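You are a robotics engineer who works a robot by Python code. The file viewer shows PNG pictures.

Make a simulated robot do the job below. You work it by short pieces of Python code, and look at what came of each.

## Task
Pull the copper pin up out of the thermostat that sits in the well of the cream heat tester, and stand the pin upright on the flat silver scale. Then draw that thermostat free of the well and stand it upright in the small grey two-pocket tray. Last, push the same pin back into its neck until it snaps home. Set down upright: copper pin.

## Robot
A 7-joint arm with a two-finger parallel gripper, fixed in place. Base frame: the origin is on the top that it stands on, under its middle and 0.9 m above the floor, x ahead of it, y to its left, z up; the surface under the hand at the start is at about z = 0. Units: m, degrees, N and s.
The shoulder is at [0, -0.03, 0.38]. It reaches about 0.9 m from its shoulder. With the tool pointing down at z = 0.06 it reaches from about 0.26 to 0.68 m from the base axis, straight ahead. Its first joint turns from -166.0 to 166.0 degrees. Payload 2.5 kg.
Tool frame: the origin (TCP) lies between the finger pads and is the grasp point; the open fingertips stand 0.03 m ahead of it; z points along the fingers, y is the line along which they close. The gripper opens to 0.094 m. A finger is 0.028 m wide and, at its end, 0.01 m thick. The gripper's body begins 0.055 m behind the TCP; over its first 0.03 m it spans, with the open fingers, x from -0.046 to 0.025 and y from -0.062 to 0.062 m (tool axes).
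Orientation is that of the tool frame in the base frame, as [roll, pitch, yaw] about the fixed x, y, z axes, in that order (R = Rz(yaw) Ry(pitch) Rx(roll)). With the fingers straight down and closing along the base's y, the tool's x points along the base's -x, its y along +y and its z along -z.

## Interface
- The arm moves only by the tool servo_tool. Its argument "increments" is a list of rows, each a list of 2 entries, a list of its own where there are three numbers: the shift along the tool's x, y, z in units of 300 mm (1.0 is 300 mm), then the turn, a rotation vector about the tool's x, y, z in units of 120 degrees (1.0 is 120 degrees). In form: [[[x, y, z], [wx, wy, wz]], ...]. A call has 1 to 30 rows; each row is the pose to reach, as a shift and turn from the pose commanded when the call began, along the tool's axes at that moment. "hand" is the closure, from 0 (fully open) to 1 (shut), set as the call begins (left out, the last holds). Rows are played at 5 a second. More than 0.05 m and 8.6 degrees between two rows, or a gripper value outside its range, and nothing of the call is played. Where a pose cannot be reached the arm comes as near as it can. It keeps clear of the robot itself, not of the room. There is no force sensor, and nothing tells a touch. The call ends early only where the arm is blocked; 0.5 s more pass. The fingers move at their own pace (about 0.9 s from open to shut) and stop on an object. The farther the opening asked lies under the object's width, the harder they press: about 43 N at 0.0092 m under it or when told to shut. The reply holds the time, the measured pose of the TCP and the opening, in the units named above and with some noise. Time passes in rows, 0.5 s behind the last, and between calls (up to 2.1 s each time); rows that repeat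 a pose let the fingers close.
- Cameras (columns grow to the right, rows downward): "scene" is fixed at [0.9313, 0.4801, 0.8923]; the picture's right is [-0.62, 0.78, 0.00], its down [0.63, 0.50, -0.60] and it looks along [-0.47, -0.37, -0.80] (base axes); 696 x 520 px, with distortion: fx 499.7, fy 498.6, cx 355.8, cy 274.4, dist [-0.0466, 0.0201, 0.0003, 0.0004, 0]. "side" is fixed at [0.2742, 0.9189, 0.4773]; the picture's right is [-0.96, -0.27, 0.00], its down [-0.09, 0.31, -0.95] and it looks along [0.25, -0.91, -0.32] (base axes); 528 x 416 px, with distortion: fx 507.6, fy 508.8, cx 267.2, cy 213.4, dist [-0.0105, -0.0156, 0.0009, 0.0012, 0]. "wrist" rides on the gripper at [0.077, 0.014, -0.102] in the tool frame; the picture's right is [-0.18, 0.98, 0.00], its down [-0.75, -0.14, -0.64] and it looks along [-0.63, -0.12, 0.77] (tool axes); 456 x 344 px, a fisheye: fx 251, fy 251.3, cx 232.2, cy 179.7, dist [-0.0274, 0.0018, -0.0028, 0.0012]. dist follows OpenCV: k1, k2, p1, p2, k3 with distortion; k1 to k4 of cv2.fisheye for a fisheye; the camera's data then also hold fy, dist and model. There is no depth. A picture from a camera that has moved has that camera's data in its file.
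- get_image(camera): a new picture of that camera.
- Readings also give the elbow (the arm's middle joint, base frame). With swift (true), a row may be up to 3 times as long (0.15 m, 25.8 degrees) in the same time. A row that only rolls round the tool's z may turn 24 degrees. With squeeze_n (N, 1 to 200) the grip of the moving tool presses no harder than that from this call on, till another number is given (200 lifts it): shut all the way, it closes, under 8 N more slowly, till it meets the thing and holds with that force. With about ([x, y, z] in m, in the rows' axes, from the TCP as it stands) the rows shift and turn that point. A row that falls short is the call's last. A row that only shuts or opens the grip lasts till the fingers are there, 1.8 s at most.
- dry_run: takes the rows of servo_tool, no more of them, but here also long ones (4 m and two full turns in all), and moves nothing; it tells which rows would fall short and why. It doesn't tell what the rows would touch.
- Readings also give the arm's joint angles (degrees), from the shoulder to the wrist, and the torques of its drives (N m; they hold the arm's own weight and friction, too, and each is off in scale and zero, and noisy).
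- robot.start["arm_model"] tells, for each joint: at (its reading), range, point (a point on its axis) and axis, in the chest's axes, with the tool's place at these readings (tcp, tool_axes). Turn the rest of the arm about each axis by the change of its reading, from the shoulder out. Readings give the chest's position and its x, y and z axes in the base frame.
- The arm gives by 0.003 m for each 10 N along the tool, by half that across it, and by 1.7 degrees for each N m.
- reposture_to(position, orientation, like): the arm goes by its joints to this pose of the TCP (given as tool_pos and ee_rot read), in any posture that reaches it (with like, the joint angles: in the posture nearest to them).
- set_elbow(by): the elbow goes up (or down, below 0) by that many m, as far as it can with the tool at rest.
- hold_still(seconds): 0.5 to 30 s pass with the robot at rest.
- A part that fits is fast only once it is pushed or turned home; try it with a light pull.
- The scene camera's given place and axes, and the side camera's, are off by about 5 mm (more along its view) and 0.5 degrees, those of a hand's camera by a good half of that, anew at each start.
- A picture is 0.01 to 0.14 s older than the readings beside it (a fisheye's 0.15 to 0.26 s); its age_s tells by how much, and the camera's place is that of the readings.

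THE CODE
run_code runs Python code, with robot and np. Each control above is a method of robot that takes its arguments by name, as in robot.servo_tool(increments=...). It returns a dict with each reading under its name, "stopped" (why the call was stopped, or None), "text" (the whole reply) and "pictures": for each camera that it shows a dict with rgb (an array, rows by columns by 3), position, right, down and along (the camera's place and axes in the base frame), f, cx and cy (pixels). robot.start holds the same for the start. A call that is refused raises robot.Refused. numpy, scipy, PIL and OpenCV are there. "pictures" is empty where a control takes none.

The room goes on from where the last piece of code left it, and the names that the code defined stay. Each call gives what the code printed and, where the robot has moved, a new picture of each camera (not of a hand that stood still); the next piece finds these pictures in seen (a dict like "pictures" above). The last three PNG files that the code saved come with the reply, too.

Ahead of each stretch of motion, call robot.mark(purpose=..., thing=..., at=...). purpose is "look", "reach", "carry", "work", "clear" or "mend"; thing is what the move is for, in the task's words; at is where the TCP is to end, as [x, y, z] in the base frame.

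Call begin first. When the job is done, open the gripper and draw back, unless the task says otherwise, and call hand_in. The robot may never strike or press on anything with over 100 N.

Request:
begin()

```text
The code runs in /workdir/runs/start0.
time_s: 0.0
tool_pos: [0.5277, -0.0369, 0.3991]
ee_rot: [180.0, 0.0, 179.9]
opening: 0.0941
joint angles: [1.0, 29.2, 0.4, 81.2, -0.2, 69.7, -0.6]
joint torques: [1.31, -21.69, 0.53, -4.94, -0.02, -0.06, -0.04]
elbow: [0.2112, -0.0367, 0.6808]
chest position: [0.0003, 0.0001, 0.3805]
chest axes: [[1.0, -0.0002, 0.0], [0.0002, 1.0, 0.0], [0.0, 0.0, 1.0]]
at 0 s; pictures: scene, wrist, side
```

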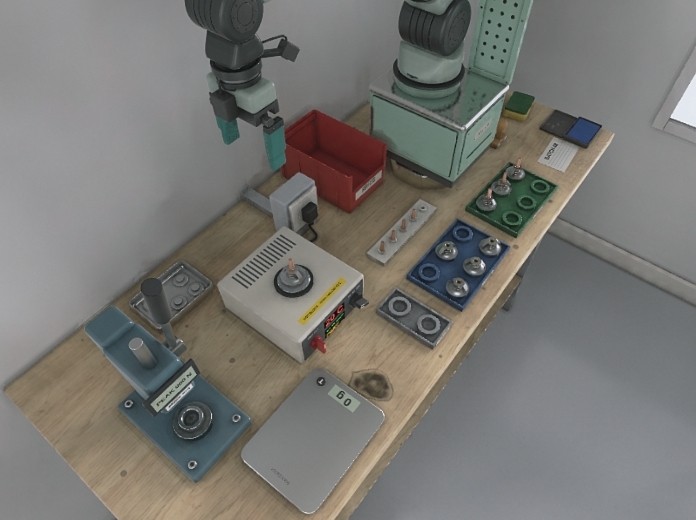

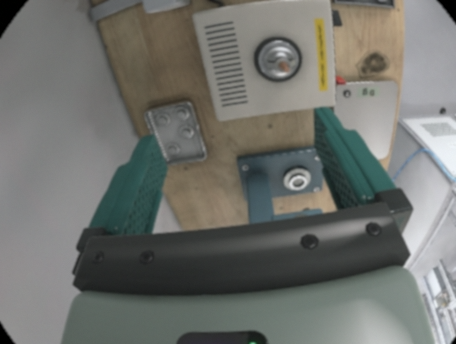

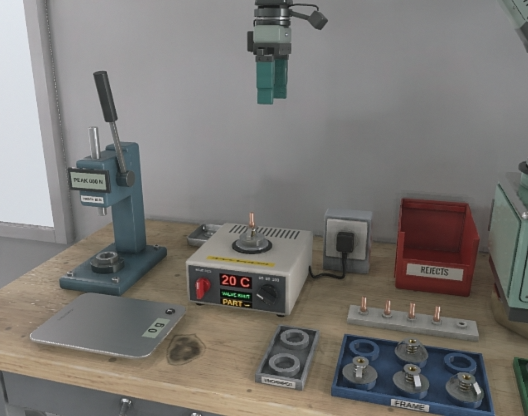

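```python
import numpy as np, cv2
from PIL import Image
st=robot.start
print(st.keys())
for k,v in st['pictures'].items():
    print(k,{a:(b if a!='rgb' else b.shape) for a,b in v.items()})
print(st['arm_model'])
print(st['text'])
def crop(p,box,s,name):
    im=Image.fromarray(p['rgb']).crop(box)
    im=im.resize((im.width*s,im.height*s),Image.BICUBIC); im.save(name)
P0=st['pictures']
crop(P0['scene'],(210,220,460,380),5,'a.png')
crop(P0['side'],(170,190,340,400),5,'b.png')
crop(P0['wrist'],(190,0,400,130),5,'c.png')
```

```text
dict_keys(['stopped', 'text', 'time_s', 'tool_pos', 'ee_rot', 'opening', 'joint angles', 'joint torques', 'elbow', 'chest position', 'chest axes', 'pictures', 'arm_model'])
scene {'position': array([0.9313, 0.4801, 0.8923]), 'right': array([-0.6198,  0.7847,  0.    ]), 'down': array([ 0.6288,  0.4967, -0.5983]), 'along': array([-0.4695, -0.3708, -0.8013]), 'f': 499.7, 'cx': 355.8, 'cy': 274.4, 'fy': 498.6, 'dist': array([-0.0466,  0.0201,  0.0003,  0.0004,  0.    ]), 'model': 'radial', 'age_s': 0.078, 'rgb': (520, 696, 3)}
wrist {'position': array([ 0.45  , -0.0197,  0.4986]), 'right': array([1.838e-01, 9.829e-01, 1.000e-04]), 'down': array([ 0.754 , -0.1411,  0.6416]), 'along': array([ 0.6307, -0.1179, -0.767 ]), 'f': 251.0, 'cx': 232.2, 'cy': 179.7, 'fy': 251.3, 'dist': array([-0.0274,  0.0018, -0.0028,  0.0012]), 'model': 'fisheye', 'age_s': 0.164, 'rgb': (344, 456, 3)}
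side {'position': array([0.2742, 0.9189, 0.4773]), 'right': array([-0.964, -0.266,  0.   ]), 'down': array([-0.0863,  0.3127, -0.9459]), 'along': array([ 0.2516, -0.9118, -0.3244]), 'f': 507.6, 'cx': 267.2, 'cy': 213.4, 'fy': 508.8, 'dist': array([-0.0105, -0.0156,  0.0009,  0.0012,  0.    ]), 'model': 'radial', 'age_s': 0.094, 'rgb': (416, 528, 3)}
{'at': [1.03, 29.15, 0.44, 81.18, -0.23, 69.67, -0.56], 'range': [[-164.0, 164.0], [-84.0, 118.0], [-147.0, 147.0], [2.0, 147.0], [-164.0, 164.0], [-115.0, 115.0], [-172.0, 172.0]], 'point': [[0.0, -0.03, -0.11], [0.0, -0.03, 0.0], [0.0534, -0.031, 0.0958], [0.2107, -0.0335, 0.3012], [0.3209, -0.0347, 0.3001], [0.5277, -0.0368, 0.2235], [0.5277, -0.0368, 0.1535]], 'axis': [[0.0, 0.0, -1.0], [0.018, 0.9998, 0.0], [0.487, -0.0088, 0.8733], [0.0113, 0.9999, 0.0038], [0.9377, -0.0093, -0.3474], [0.0099, 1.0, -0.0001], [0.0001, -0.0001, -1.0]], 'slides': [False, False, False, False, False, False, False], 'tcp': [0.5277, -0.0368, 0.0185], 'tool_axes': [[-1.0, 0.0001, -0.0001], [0.0001, 1.0, -0.0001], [0.0001, -0.0001, -1.0]]}
time_s: 0.0
tool_pos: [0.5277, -0.0369, 0.3991]
ee_rot: [180.0, 0.0, 179.9]
opening: 0.0941
joint angles: [1.0, 29.2, 0.4, 81.2, -0.2, 69.7, -0.6]
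joint torques: [1.31, -21.69, 0.53, -4.94, -0.02, -0.06, -0.04]
elbow: [0.2112, -0.0367, 0.6808]
chest position: [0.0003, 0.0001, 0.3805]
chest axes: [[1.0, -0.0002, 0.0], [0.0002, 1.0, 0.0], [0.0, 0.0, 1.0]]
at 0 s; pictures: a.png, b.png, c.png
```

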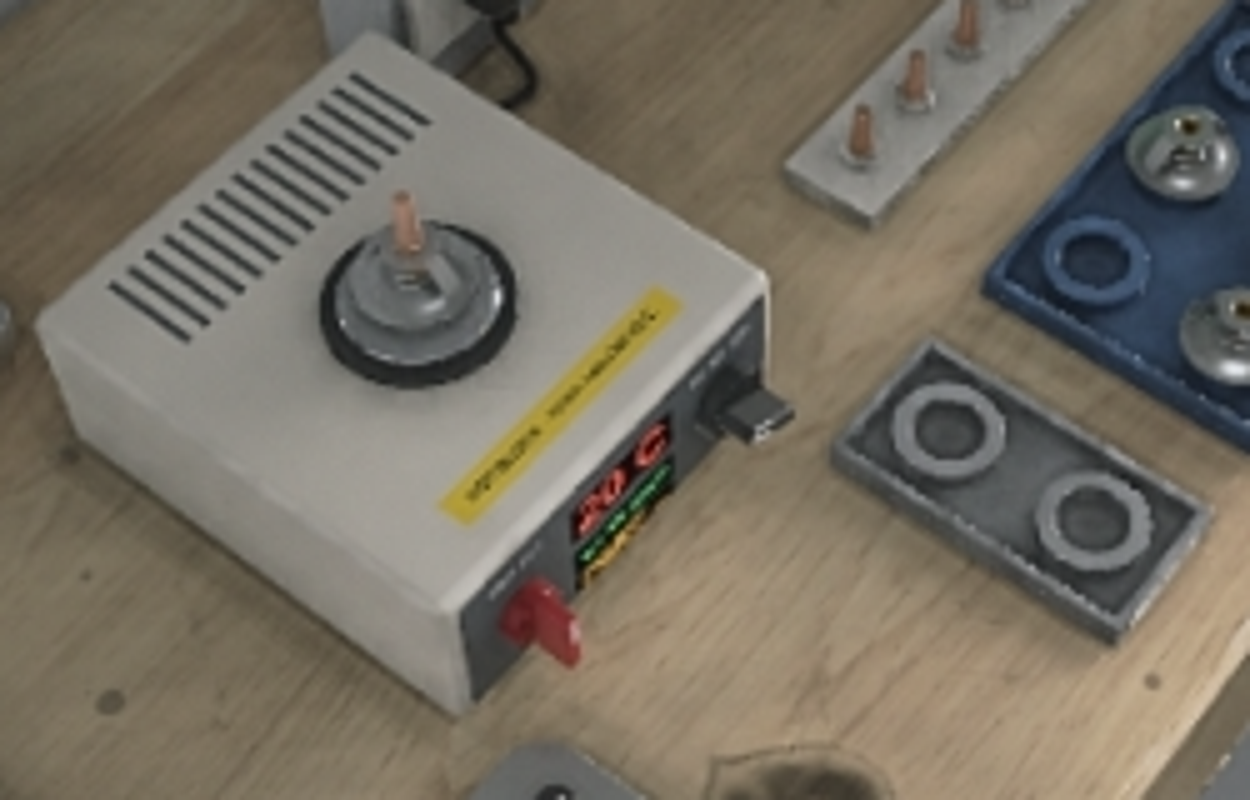

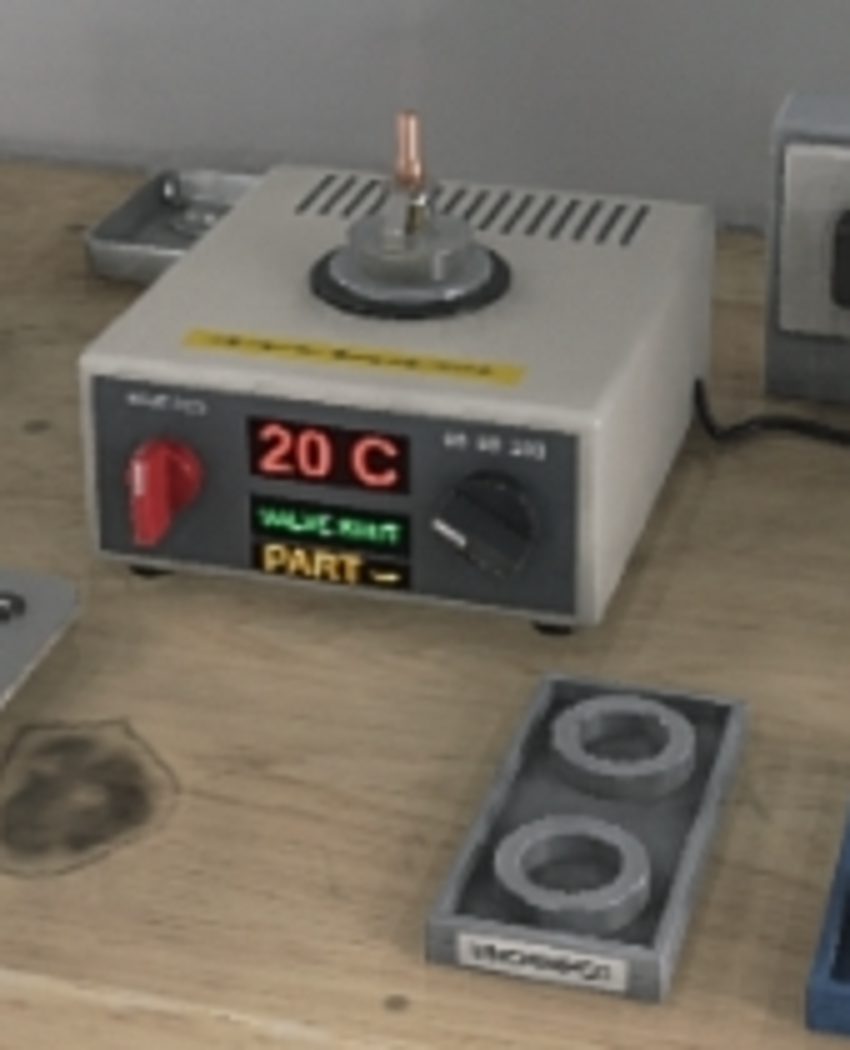

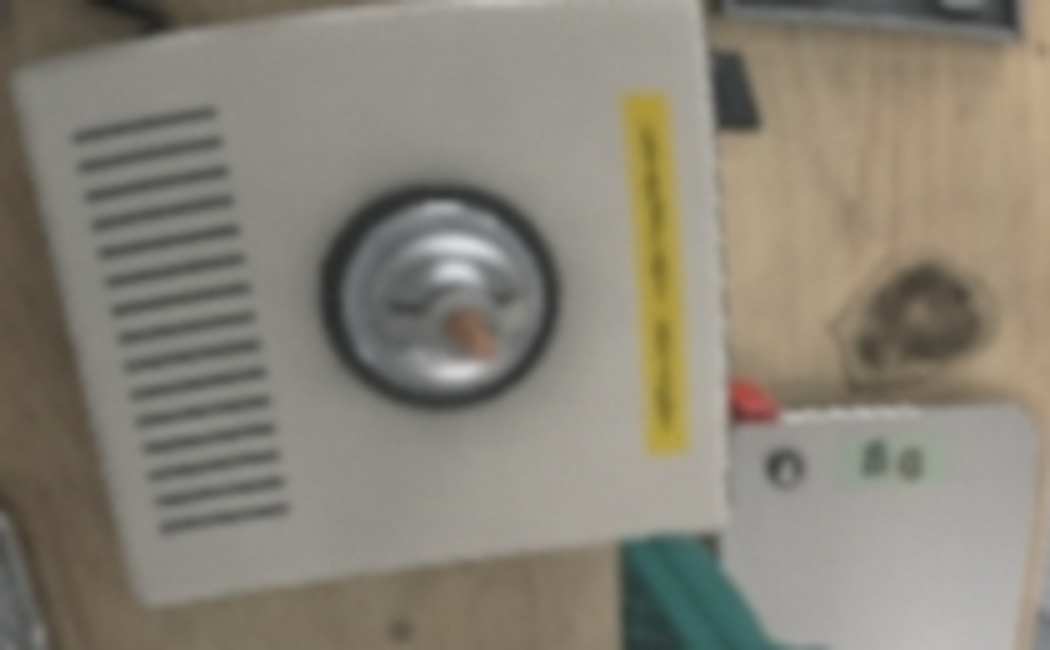

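```python
def getp(cam):
    r=robot.get_image(camera=cam)
    return r
r=getp('scene'); print(r.keys(), r['text'])
def avg(cam,n=8):
    ps=[robot.get_image(camera=cam)['pictures'][cam] for _ in range(n)]
    p=dict(ps[-1]); p['rgb']=np.mean([q['rgb'].astype(float) for q in ps],0).round().astype(np.uint8)
    for k in ('position','right','down','along'):
        p[k]=np.mean([q[k] for q in ps],0)
    return p
def Rc(p):
    R=np.array([p['right'],p['down'],p['along']],float)
    U,_,V=np.linalg.svd(R); return U@V
def proj(p,X):
    X=np.atleast_2d(X).astype(float); c=(X-p['position'])@Rc(p).T
    x=c[:,0]/c[:,2]; y=c[:,1]/c[:,2]; d=p['dist']
    if p['model']=='fisheye':
        r=np.hypot(c[:,0],c[:,1]); th=np.arctan2(r,c[:,2]); t=th*(1+d[0]*th**2+d[1]*th**4+d[2]*th**6+d[3]*th**8)
        xd=t*c[:,0]/r; yd=t*c[:,1]/r
    else:
        r2=x*x+y*y; k=1+d[0]*r2+d[1]*r2**2+d[4]*r2**3
        xd=x*k+2*d[2]*x*y+d[3]*(r2+2*x*x); yd=y*k+d[2]*(r2+2*y*y)+2*d[3]*x*y
    return np.c_[p['f']*xd+p['cx'],p['fy']*yd+p['cy']]
def ray(p,uv):
    K=np.array([[p['f'],0,p['cx']],[0,p['fy'],p['cy']],[0,0,1.]])
    a=np.array(uv,float).reshape(-1,1,2)
    if p['model']=='fisheye': n=cv2.fisheye.undistortPoints(a,K,np.array(p['dist']))
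    else: n=cv2.undistortPoints(a,K,np.array(p['dist']))
    n=n.reshape(-1,2); v=np.c_[n,np.ones(len(n))]@Rc(p); v/=np.linalg.norm(v,axis=1)[:,None]
    return v[0] if np.ndim(uv)==1 else v
def onz(p,uv,z):
    v=ray(p,uv); 
    if v.ndim==1: return p['position']+v*(z-p['position'][2])/v[2]
    return p['position']+v*((z-p['position'][2])/v[:,2])[:,None]
def tri(obs):
    A=np.zeros((3,3));b=np.zeros(3)
    for p,uv in obs:
        v=ray(p,uv);M=np.eye(3)-np.outer(v,v);A+=M;b+=M@p['position']
    X=np.linalg.solve(A,b)
    return X,[np.round(proj(p,X)[0]-uv,2) for p,uv in obs]
def zoom(p,box,s,name,marks=None,grid=10,gain=1.0):
    x0,y0,x1,y1=box
    a=p['rgb'][y0:y1,x0:x1]
    a=cv2.resize(a,None,fx=s,fy=s,interpolation=cv2.INTER_CUBIC)
    a=np.clip(a.astype(float)*gain,0,255).astype(np.uint8).copy()
    if grid:
        for x in range((x0+grid-1)//grid*grid,x1,grid):
            X=int((x-x0+.5)*s); cv2.line(a,(X,0),(X,8),(255,255,0),1); cv2.putText(a,str(x),(X-12,20),0,0.4,(255,255,0),1)
        for y in range((y0+grid-1)//grid*grid,y1,grid):
            Y=int((y-y0+.5)*s); cv2.line(a,(0,Y),(8,Y),(255,255,0),1); cv2.putText(a,str(y),(10,Y+4),0,0.4,(255,255,0),1)
    if marks is not None:
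        for m in np.atleast_2d(marks):
            cv2.circle(a,(int(round((m[0]-x0+.5)*s-.5)),int(round((m[1]-y0+.5)*s-.5))),1,(0,255,0),-1)
    if name: Image.fromarray(a).save(name)
    return a
S0=avg('scene');D0=avg('side');W0=avg('wrist')
zoom(S0,(265,248,325,305),16,'a.png',gain=1.2)
zoom(D0,(222,203,282,260),16,'b.png',gain=1.2)
zoom(W0,(248,30,308,90),16,'c.png',gain=1.2)
```

```text
dict_keys(['stopped', 'text', 'taken', 'pictures']) taken
at 0 s; pictures: a.png, b.png, c.png
```

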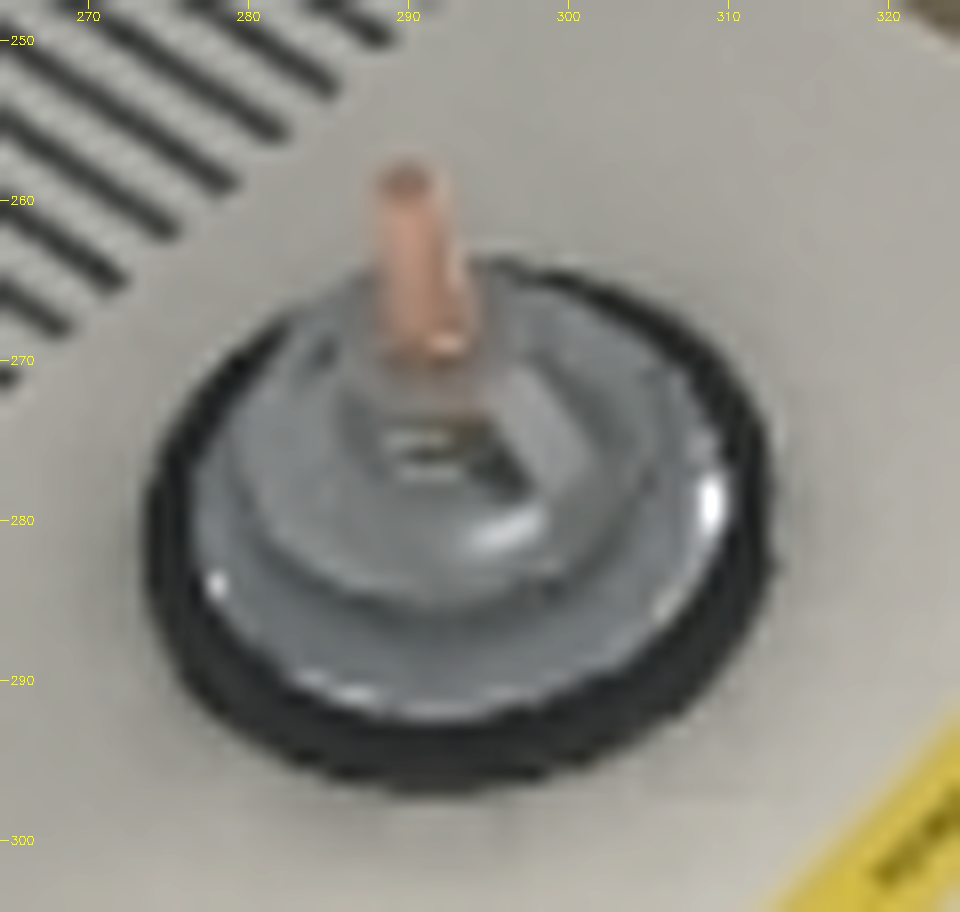

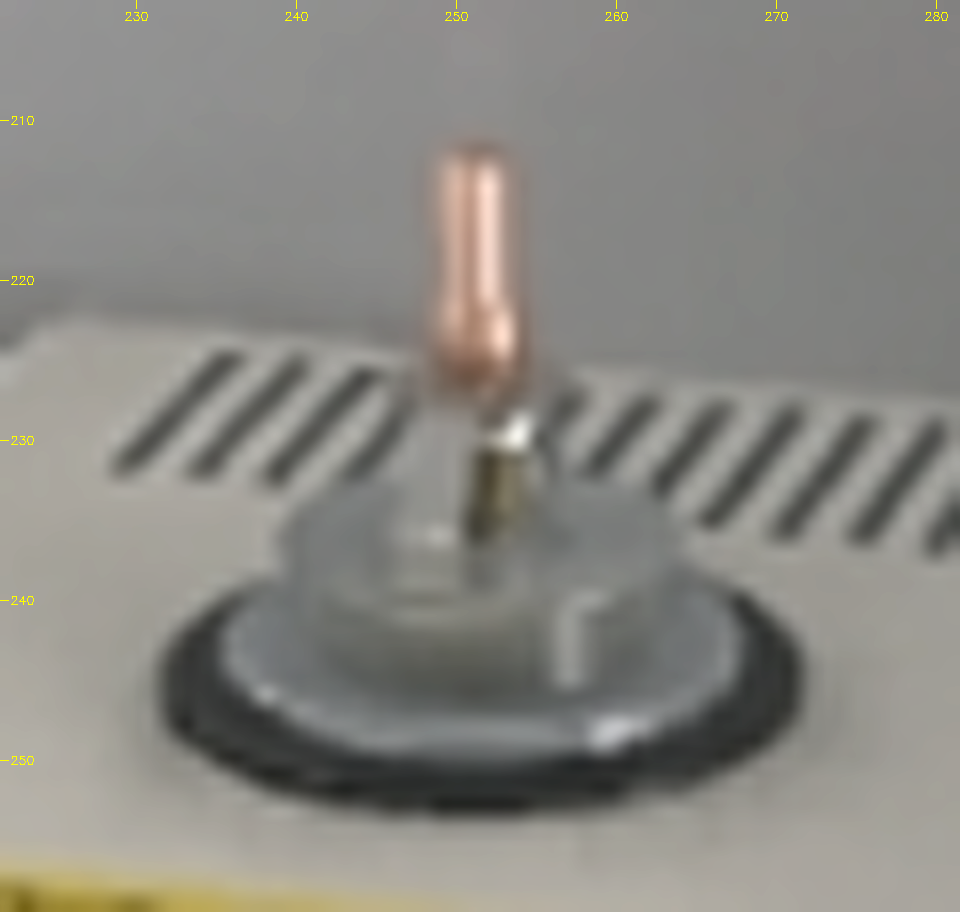

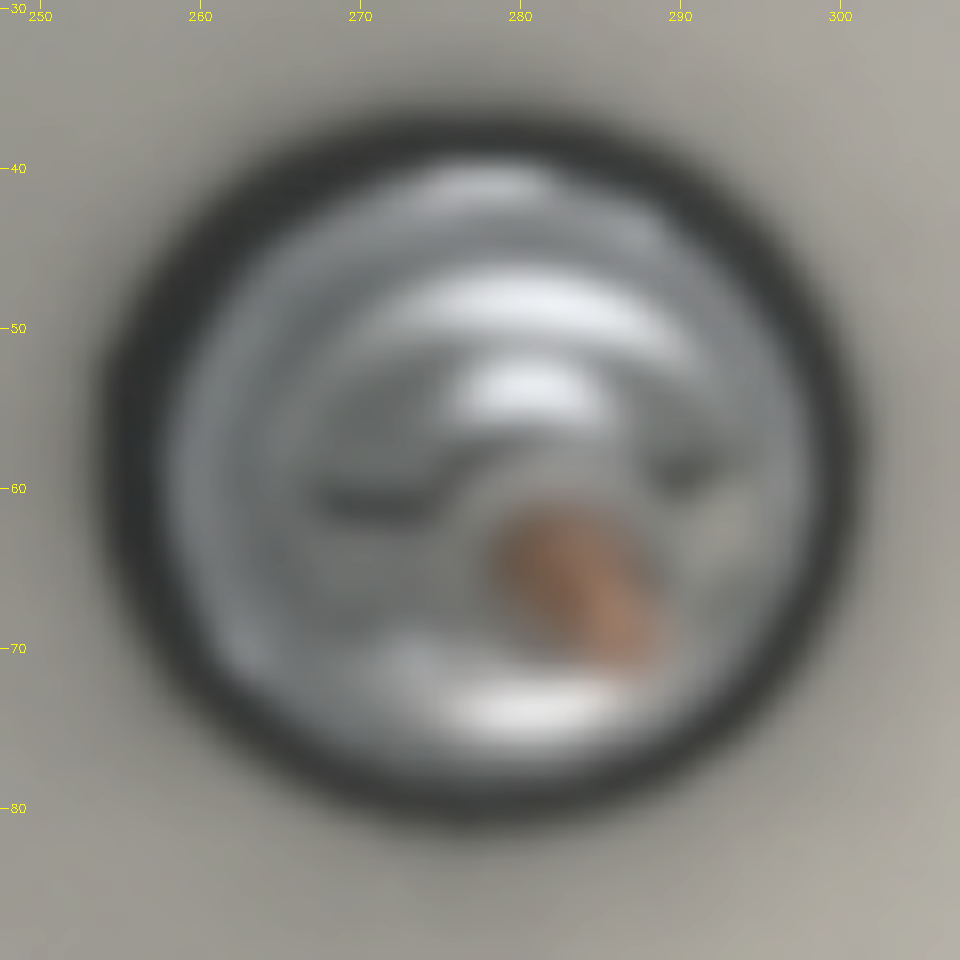

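```python
print(tri([(S0,(289.8,258.7)),(D0,(251.1,212.2))]))
print(tri([(S0,(289.8,258.7)),(D0,(251.1,212.2)),(W0,(286.6,69.5))]))
zoom(D0,(335,285,500,416),7,'a.png',gain=1.2)
zoom(S0,(360,150,570,360),5,'b.png',gain=1.2)
zoom(D0,(20,270,330,400),4,'c.png',gain=1.2,grid=20)
```

```text
(array([0.55218878, 0.02302103, 0.15981805]), [array([-0.09,  1.21]), array([ 0.88, -0.77])])
(array([0.55045578, 0.03192144, 0.16405849]), [array([3.82, 1.55]), array([ 0.37, -1.35]), array([-3.63,  2.79])])
at 0 s; pictures: a.png, b.png, c.png
```

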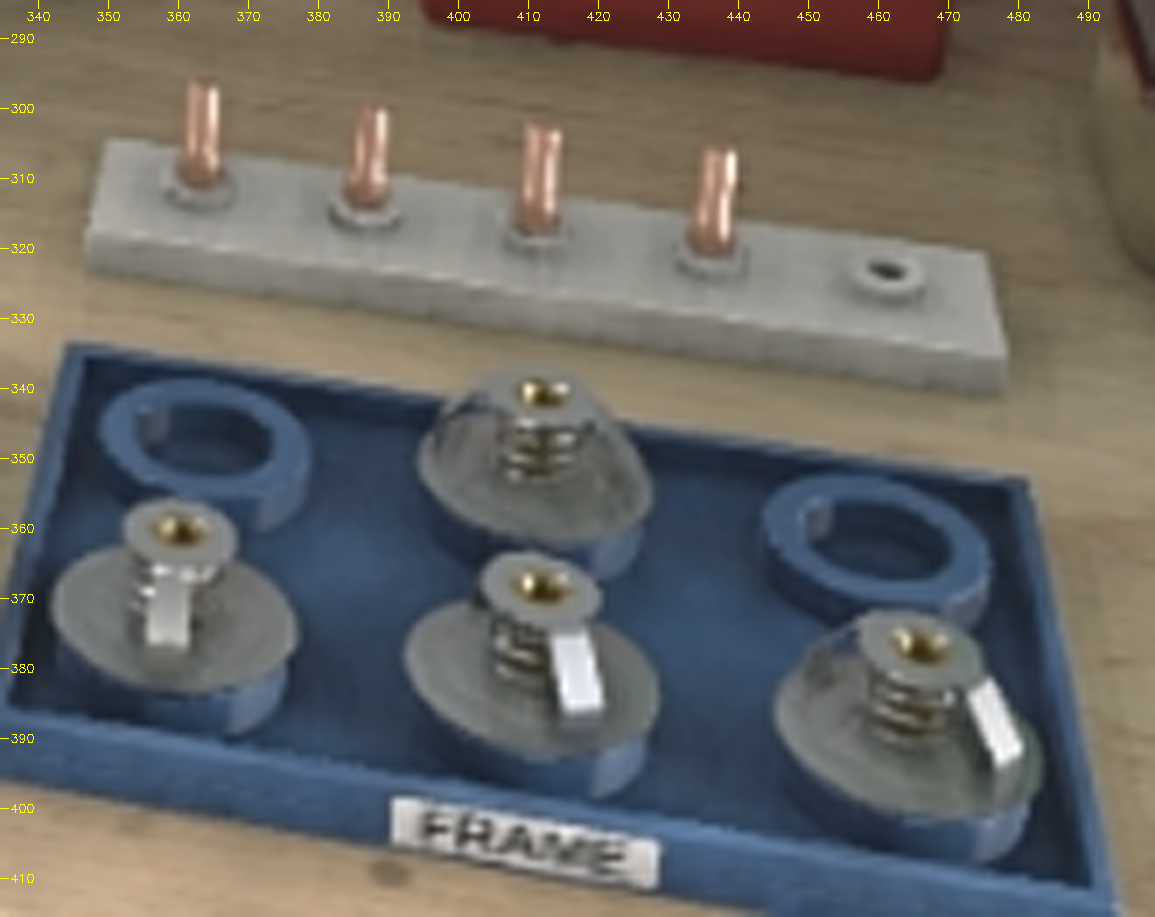

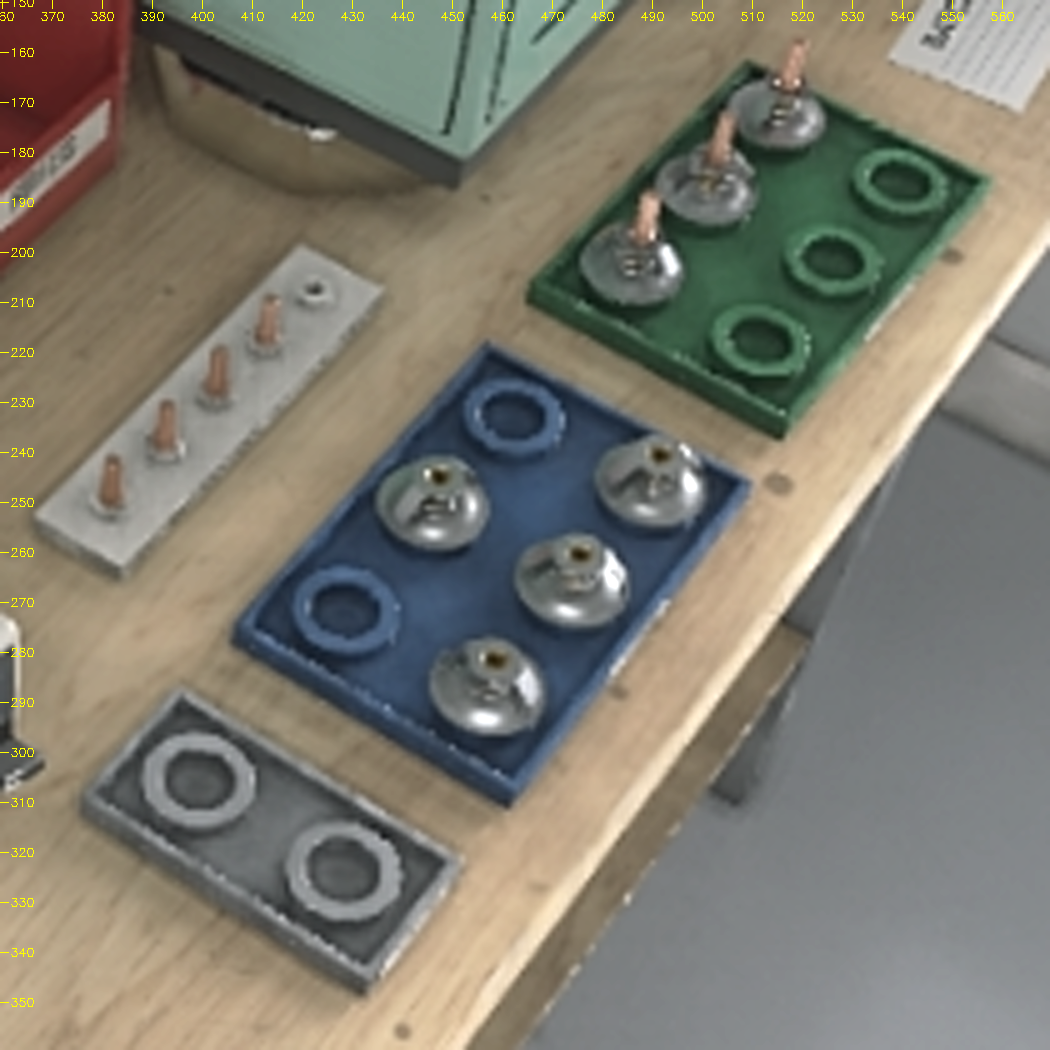

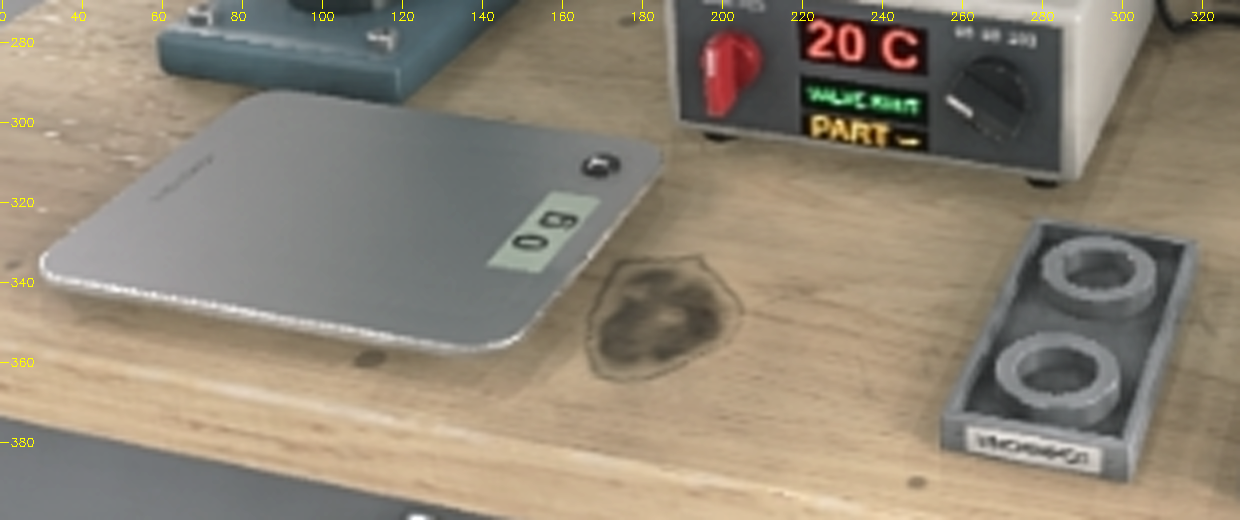

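```python
from scipy.spatial.transform import Rotation as Rot
def pose(r): return np.array(r['tool_pos'],float), Rot.from_euler('xyz',r['ee_rot'],degrees=True).as_matrix()
p0,R0=pose(st)
def fingerpts(p,R,op,z=0.03):
    L=[]
    for s in (-1,1):
        for x in (-.014,.014):
            for y in (op/2,op/2+.01):
                L.append(p+R@np.array([x,s*y,z]))
    return np.array(L)
F=fingerpts(p0,R0,0.094)
zoom(S0,(195,70,305,180),9,'a.png',marks=proj(S0,F),gain=1.4)
zoom(D0,(235,20,325,115),10,'b.png',marks=proj(D0,F),gain=1.4)
zoom(W0,(60,80,420,280),3,'c.png',marks=proj(W0,F),gain=1.4,grid=20)
print(proj(S0,F),proj(D0,F),proj(W0,F))
```

```text
[[232.7309575  144.83517639]
 [228.55582172 142.43940655]
 [245.15589522 136.31402846]
 [240.98589842 133.99521418]
 [274.0950771  168.5923361 ]
 [278.7323772  171.2583516 ]
 [286.42561434 159.29095218]
 [291.04736552 161.86748015]] [[271.70274586  96.28476788]
 [272.98642965  95.77725971]
 [285.28455774  96.68022931]
 [286.45576227  96.16586508]
 [258.4081102  101.54271311]
 [256.84845167 102.15977006]
 [273.14576867 102.01288972]
 [271.72062241 102.63915665]] [[163.57082173 172.35068213]
 [150.53653313 174.52241402]
 [148.88693753 137.39293906]
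 [135.09504045 140.52672195]
 [304.87600529 151.16612053]
 [319.70191158 149.19372847]
 [303.61217433 111.3780085 ]
 [319.90492243 109.59920085]]
at 0 s; pictures: a.png, b.png, c.png
```

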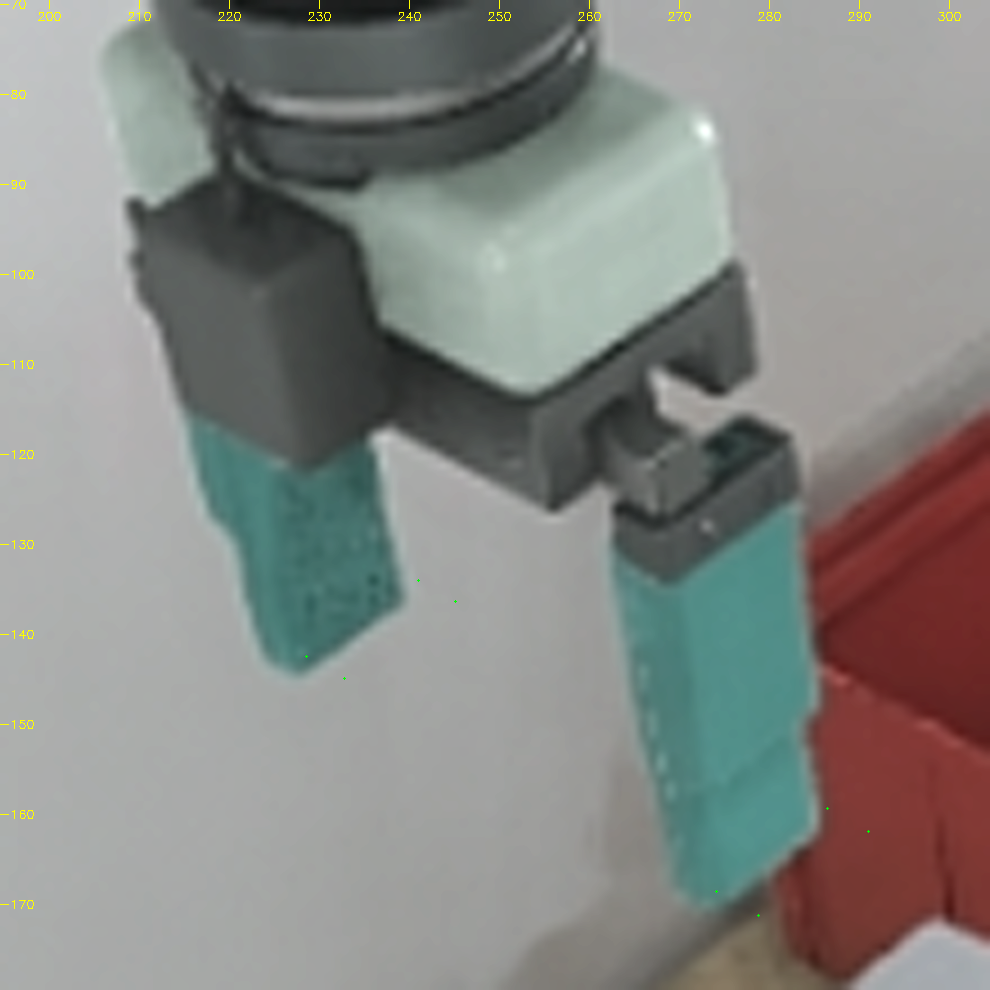

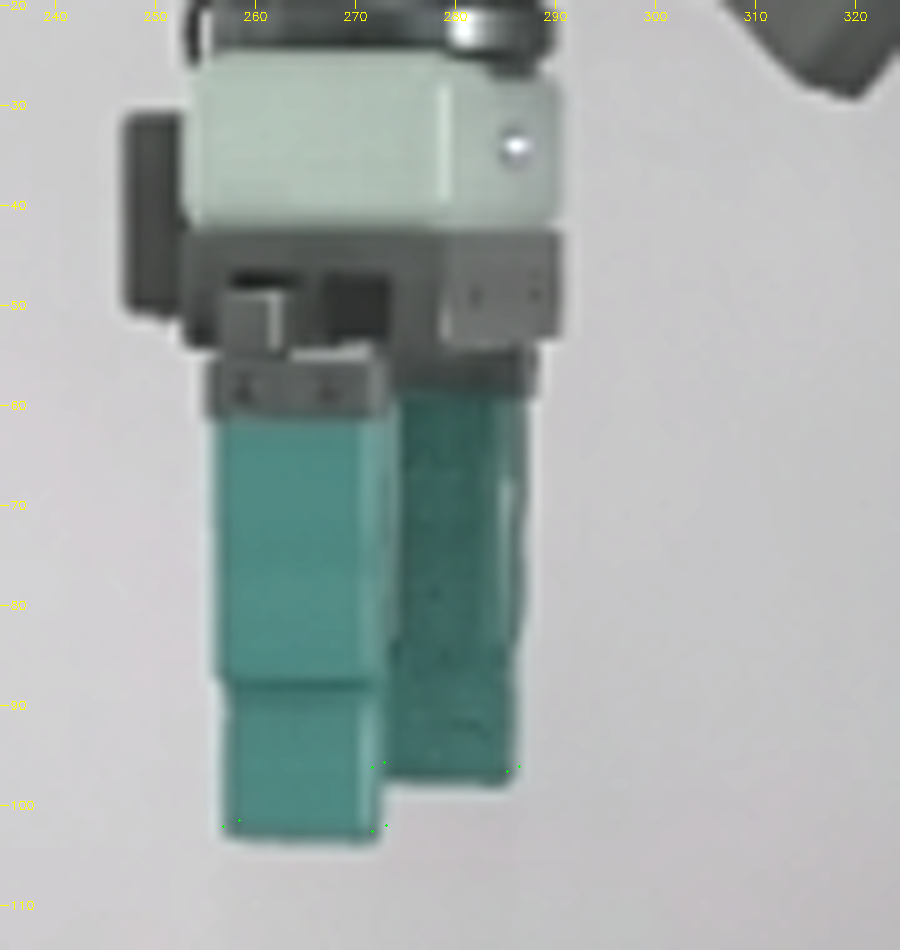

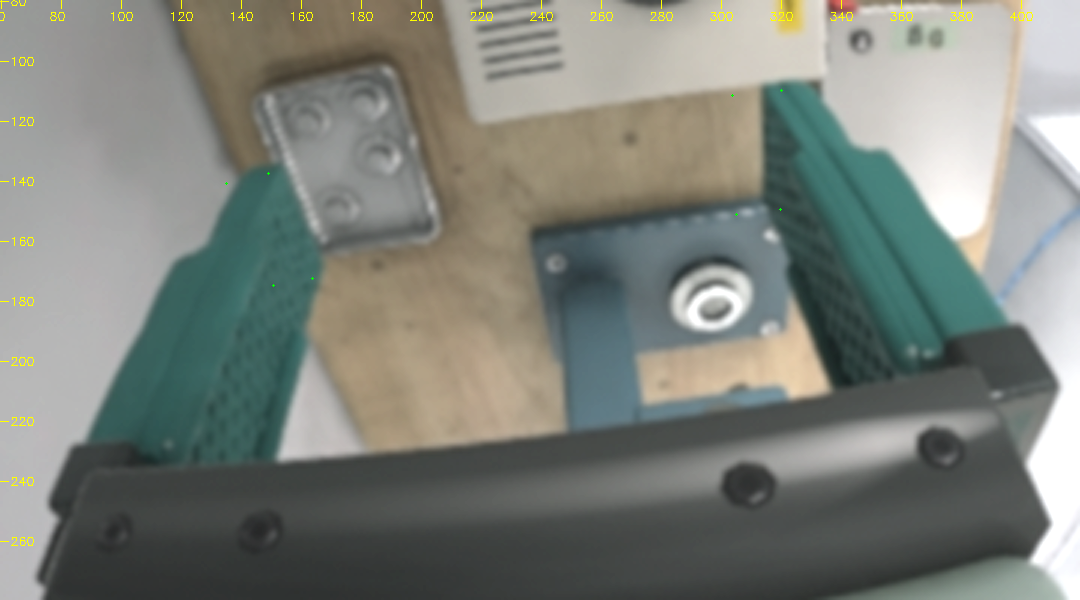

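```python
print(W0['position'],W0['right'],W0['down'],W0['along'])
for i in range(4):
    r=robot.get_image(camera='wrist'); print(r['pictures']['wrist']['position'],r['pictures']['wrist']['along'], r['taken'])
print(R0.T@(W0['position']-p0), Rc(W0)@R0)
zoom(W0,(130,90,190,180),11,'a.png',gain=1.5)
zoom(W0,(295,90,355,180),11,'b.png',gain=1.5)
zoom(W0,(130,0,410,200),4,'c.png',gain=1.2)
```

```text
[ 0.45   -0.0197  0.4986] [1.838e-01 9.829e-01 1.000e-04] [ 0.754  -0.1411  0.6416] [ 0.6307 -0.1179 -0.767 ]
[ 0.45   -0.0197  0.4986] [ 0.6307 -0.1179 -0.767 ] 
[ 0.45   -0.0197  0.4986] [ 0.6307 -0.1179 -0.767 ] 
[ 0.45   -0.0197  0.4986] [ 0.6307 -0.1179 -0.767 ] 
[ 0.45   -0.0197  0.4986] [ 0.6307 -0.1179 -0.767 ] 
[ 0.0777299   0.01706436 -0.0995    ] [[-1.82121869e-01  9.83275961e-01 -9.75872068e-05]
 [-7.54195926e-01 -1.39755460e-01 -6.41604954e-01]
 [-6.30888366e-01 -1.16776694e-01  7.67035249e-01]]
at 0 s; pictures: a.png, b.png, c.png
```

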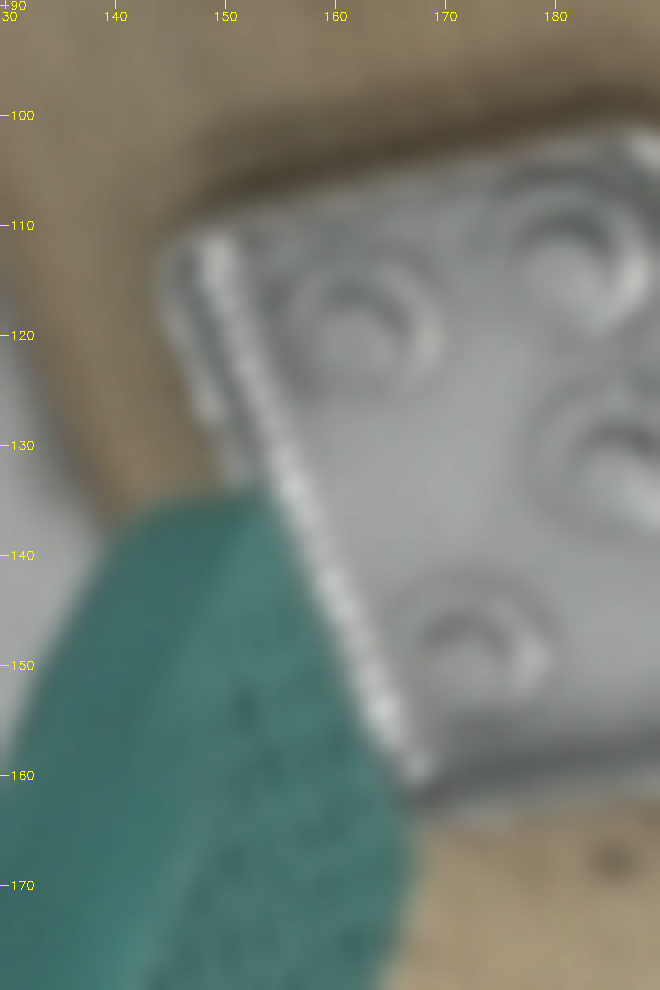

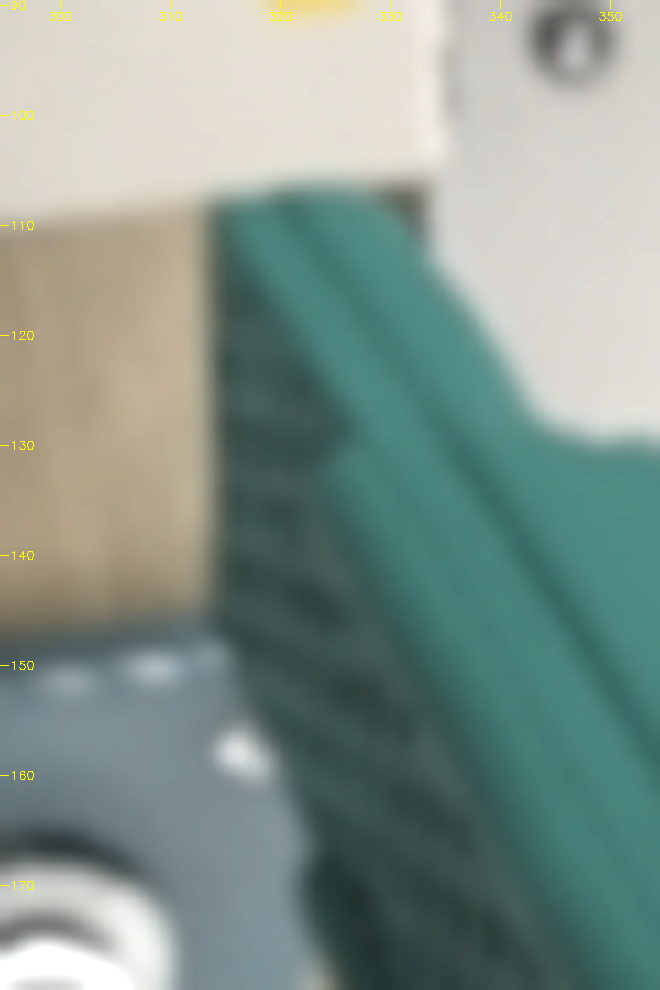

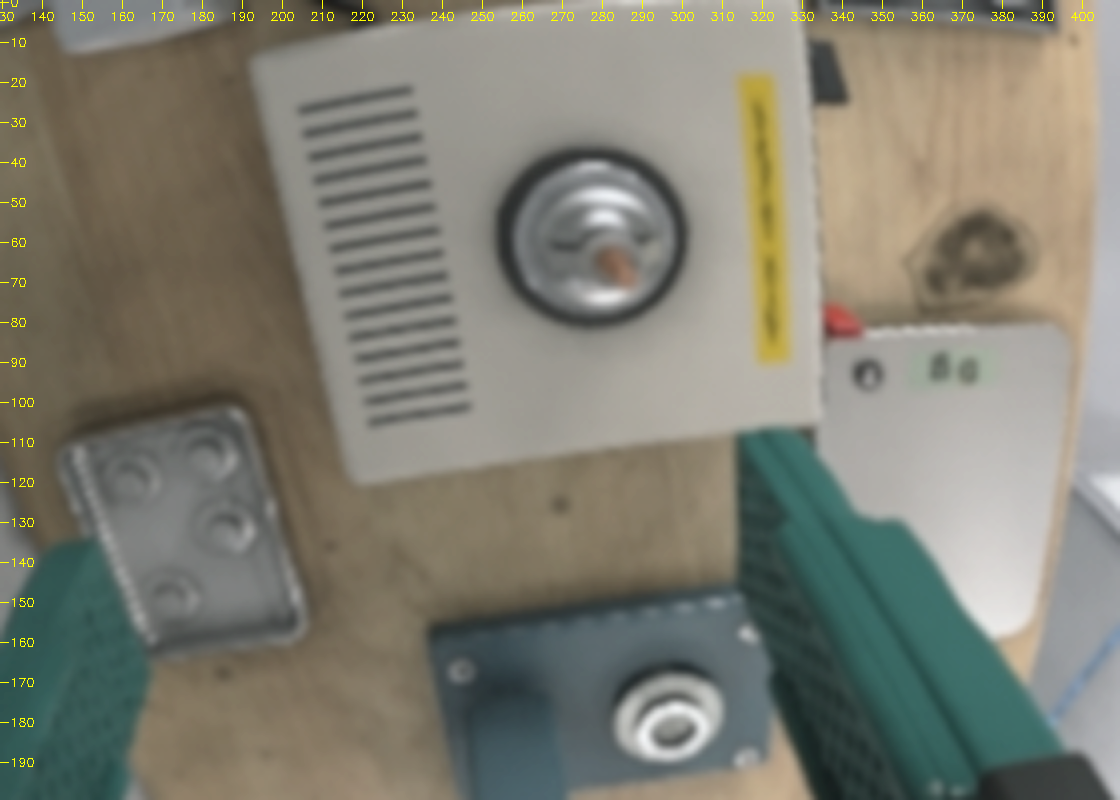

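```python
zoom(S0,(110,215,400,400),4,'a.png',gain=1.2)
zoom(S0,(110,340,400,520),4,'b.png',gain=1.2)
zoom(D0,(50,200,330,380),4,'c.png',gain=1.2)
```

```text
at 0 s; pictures: a.png, b.png, c.png
```

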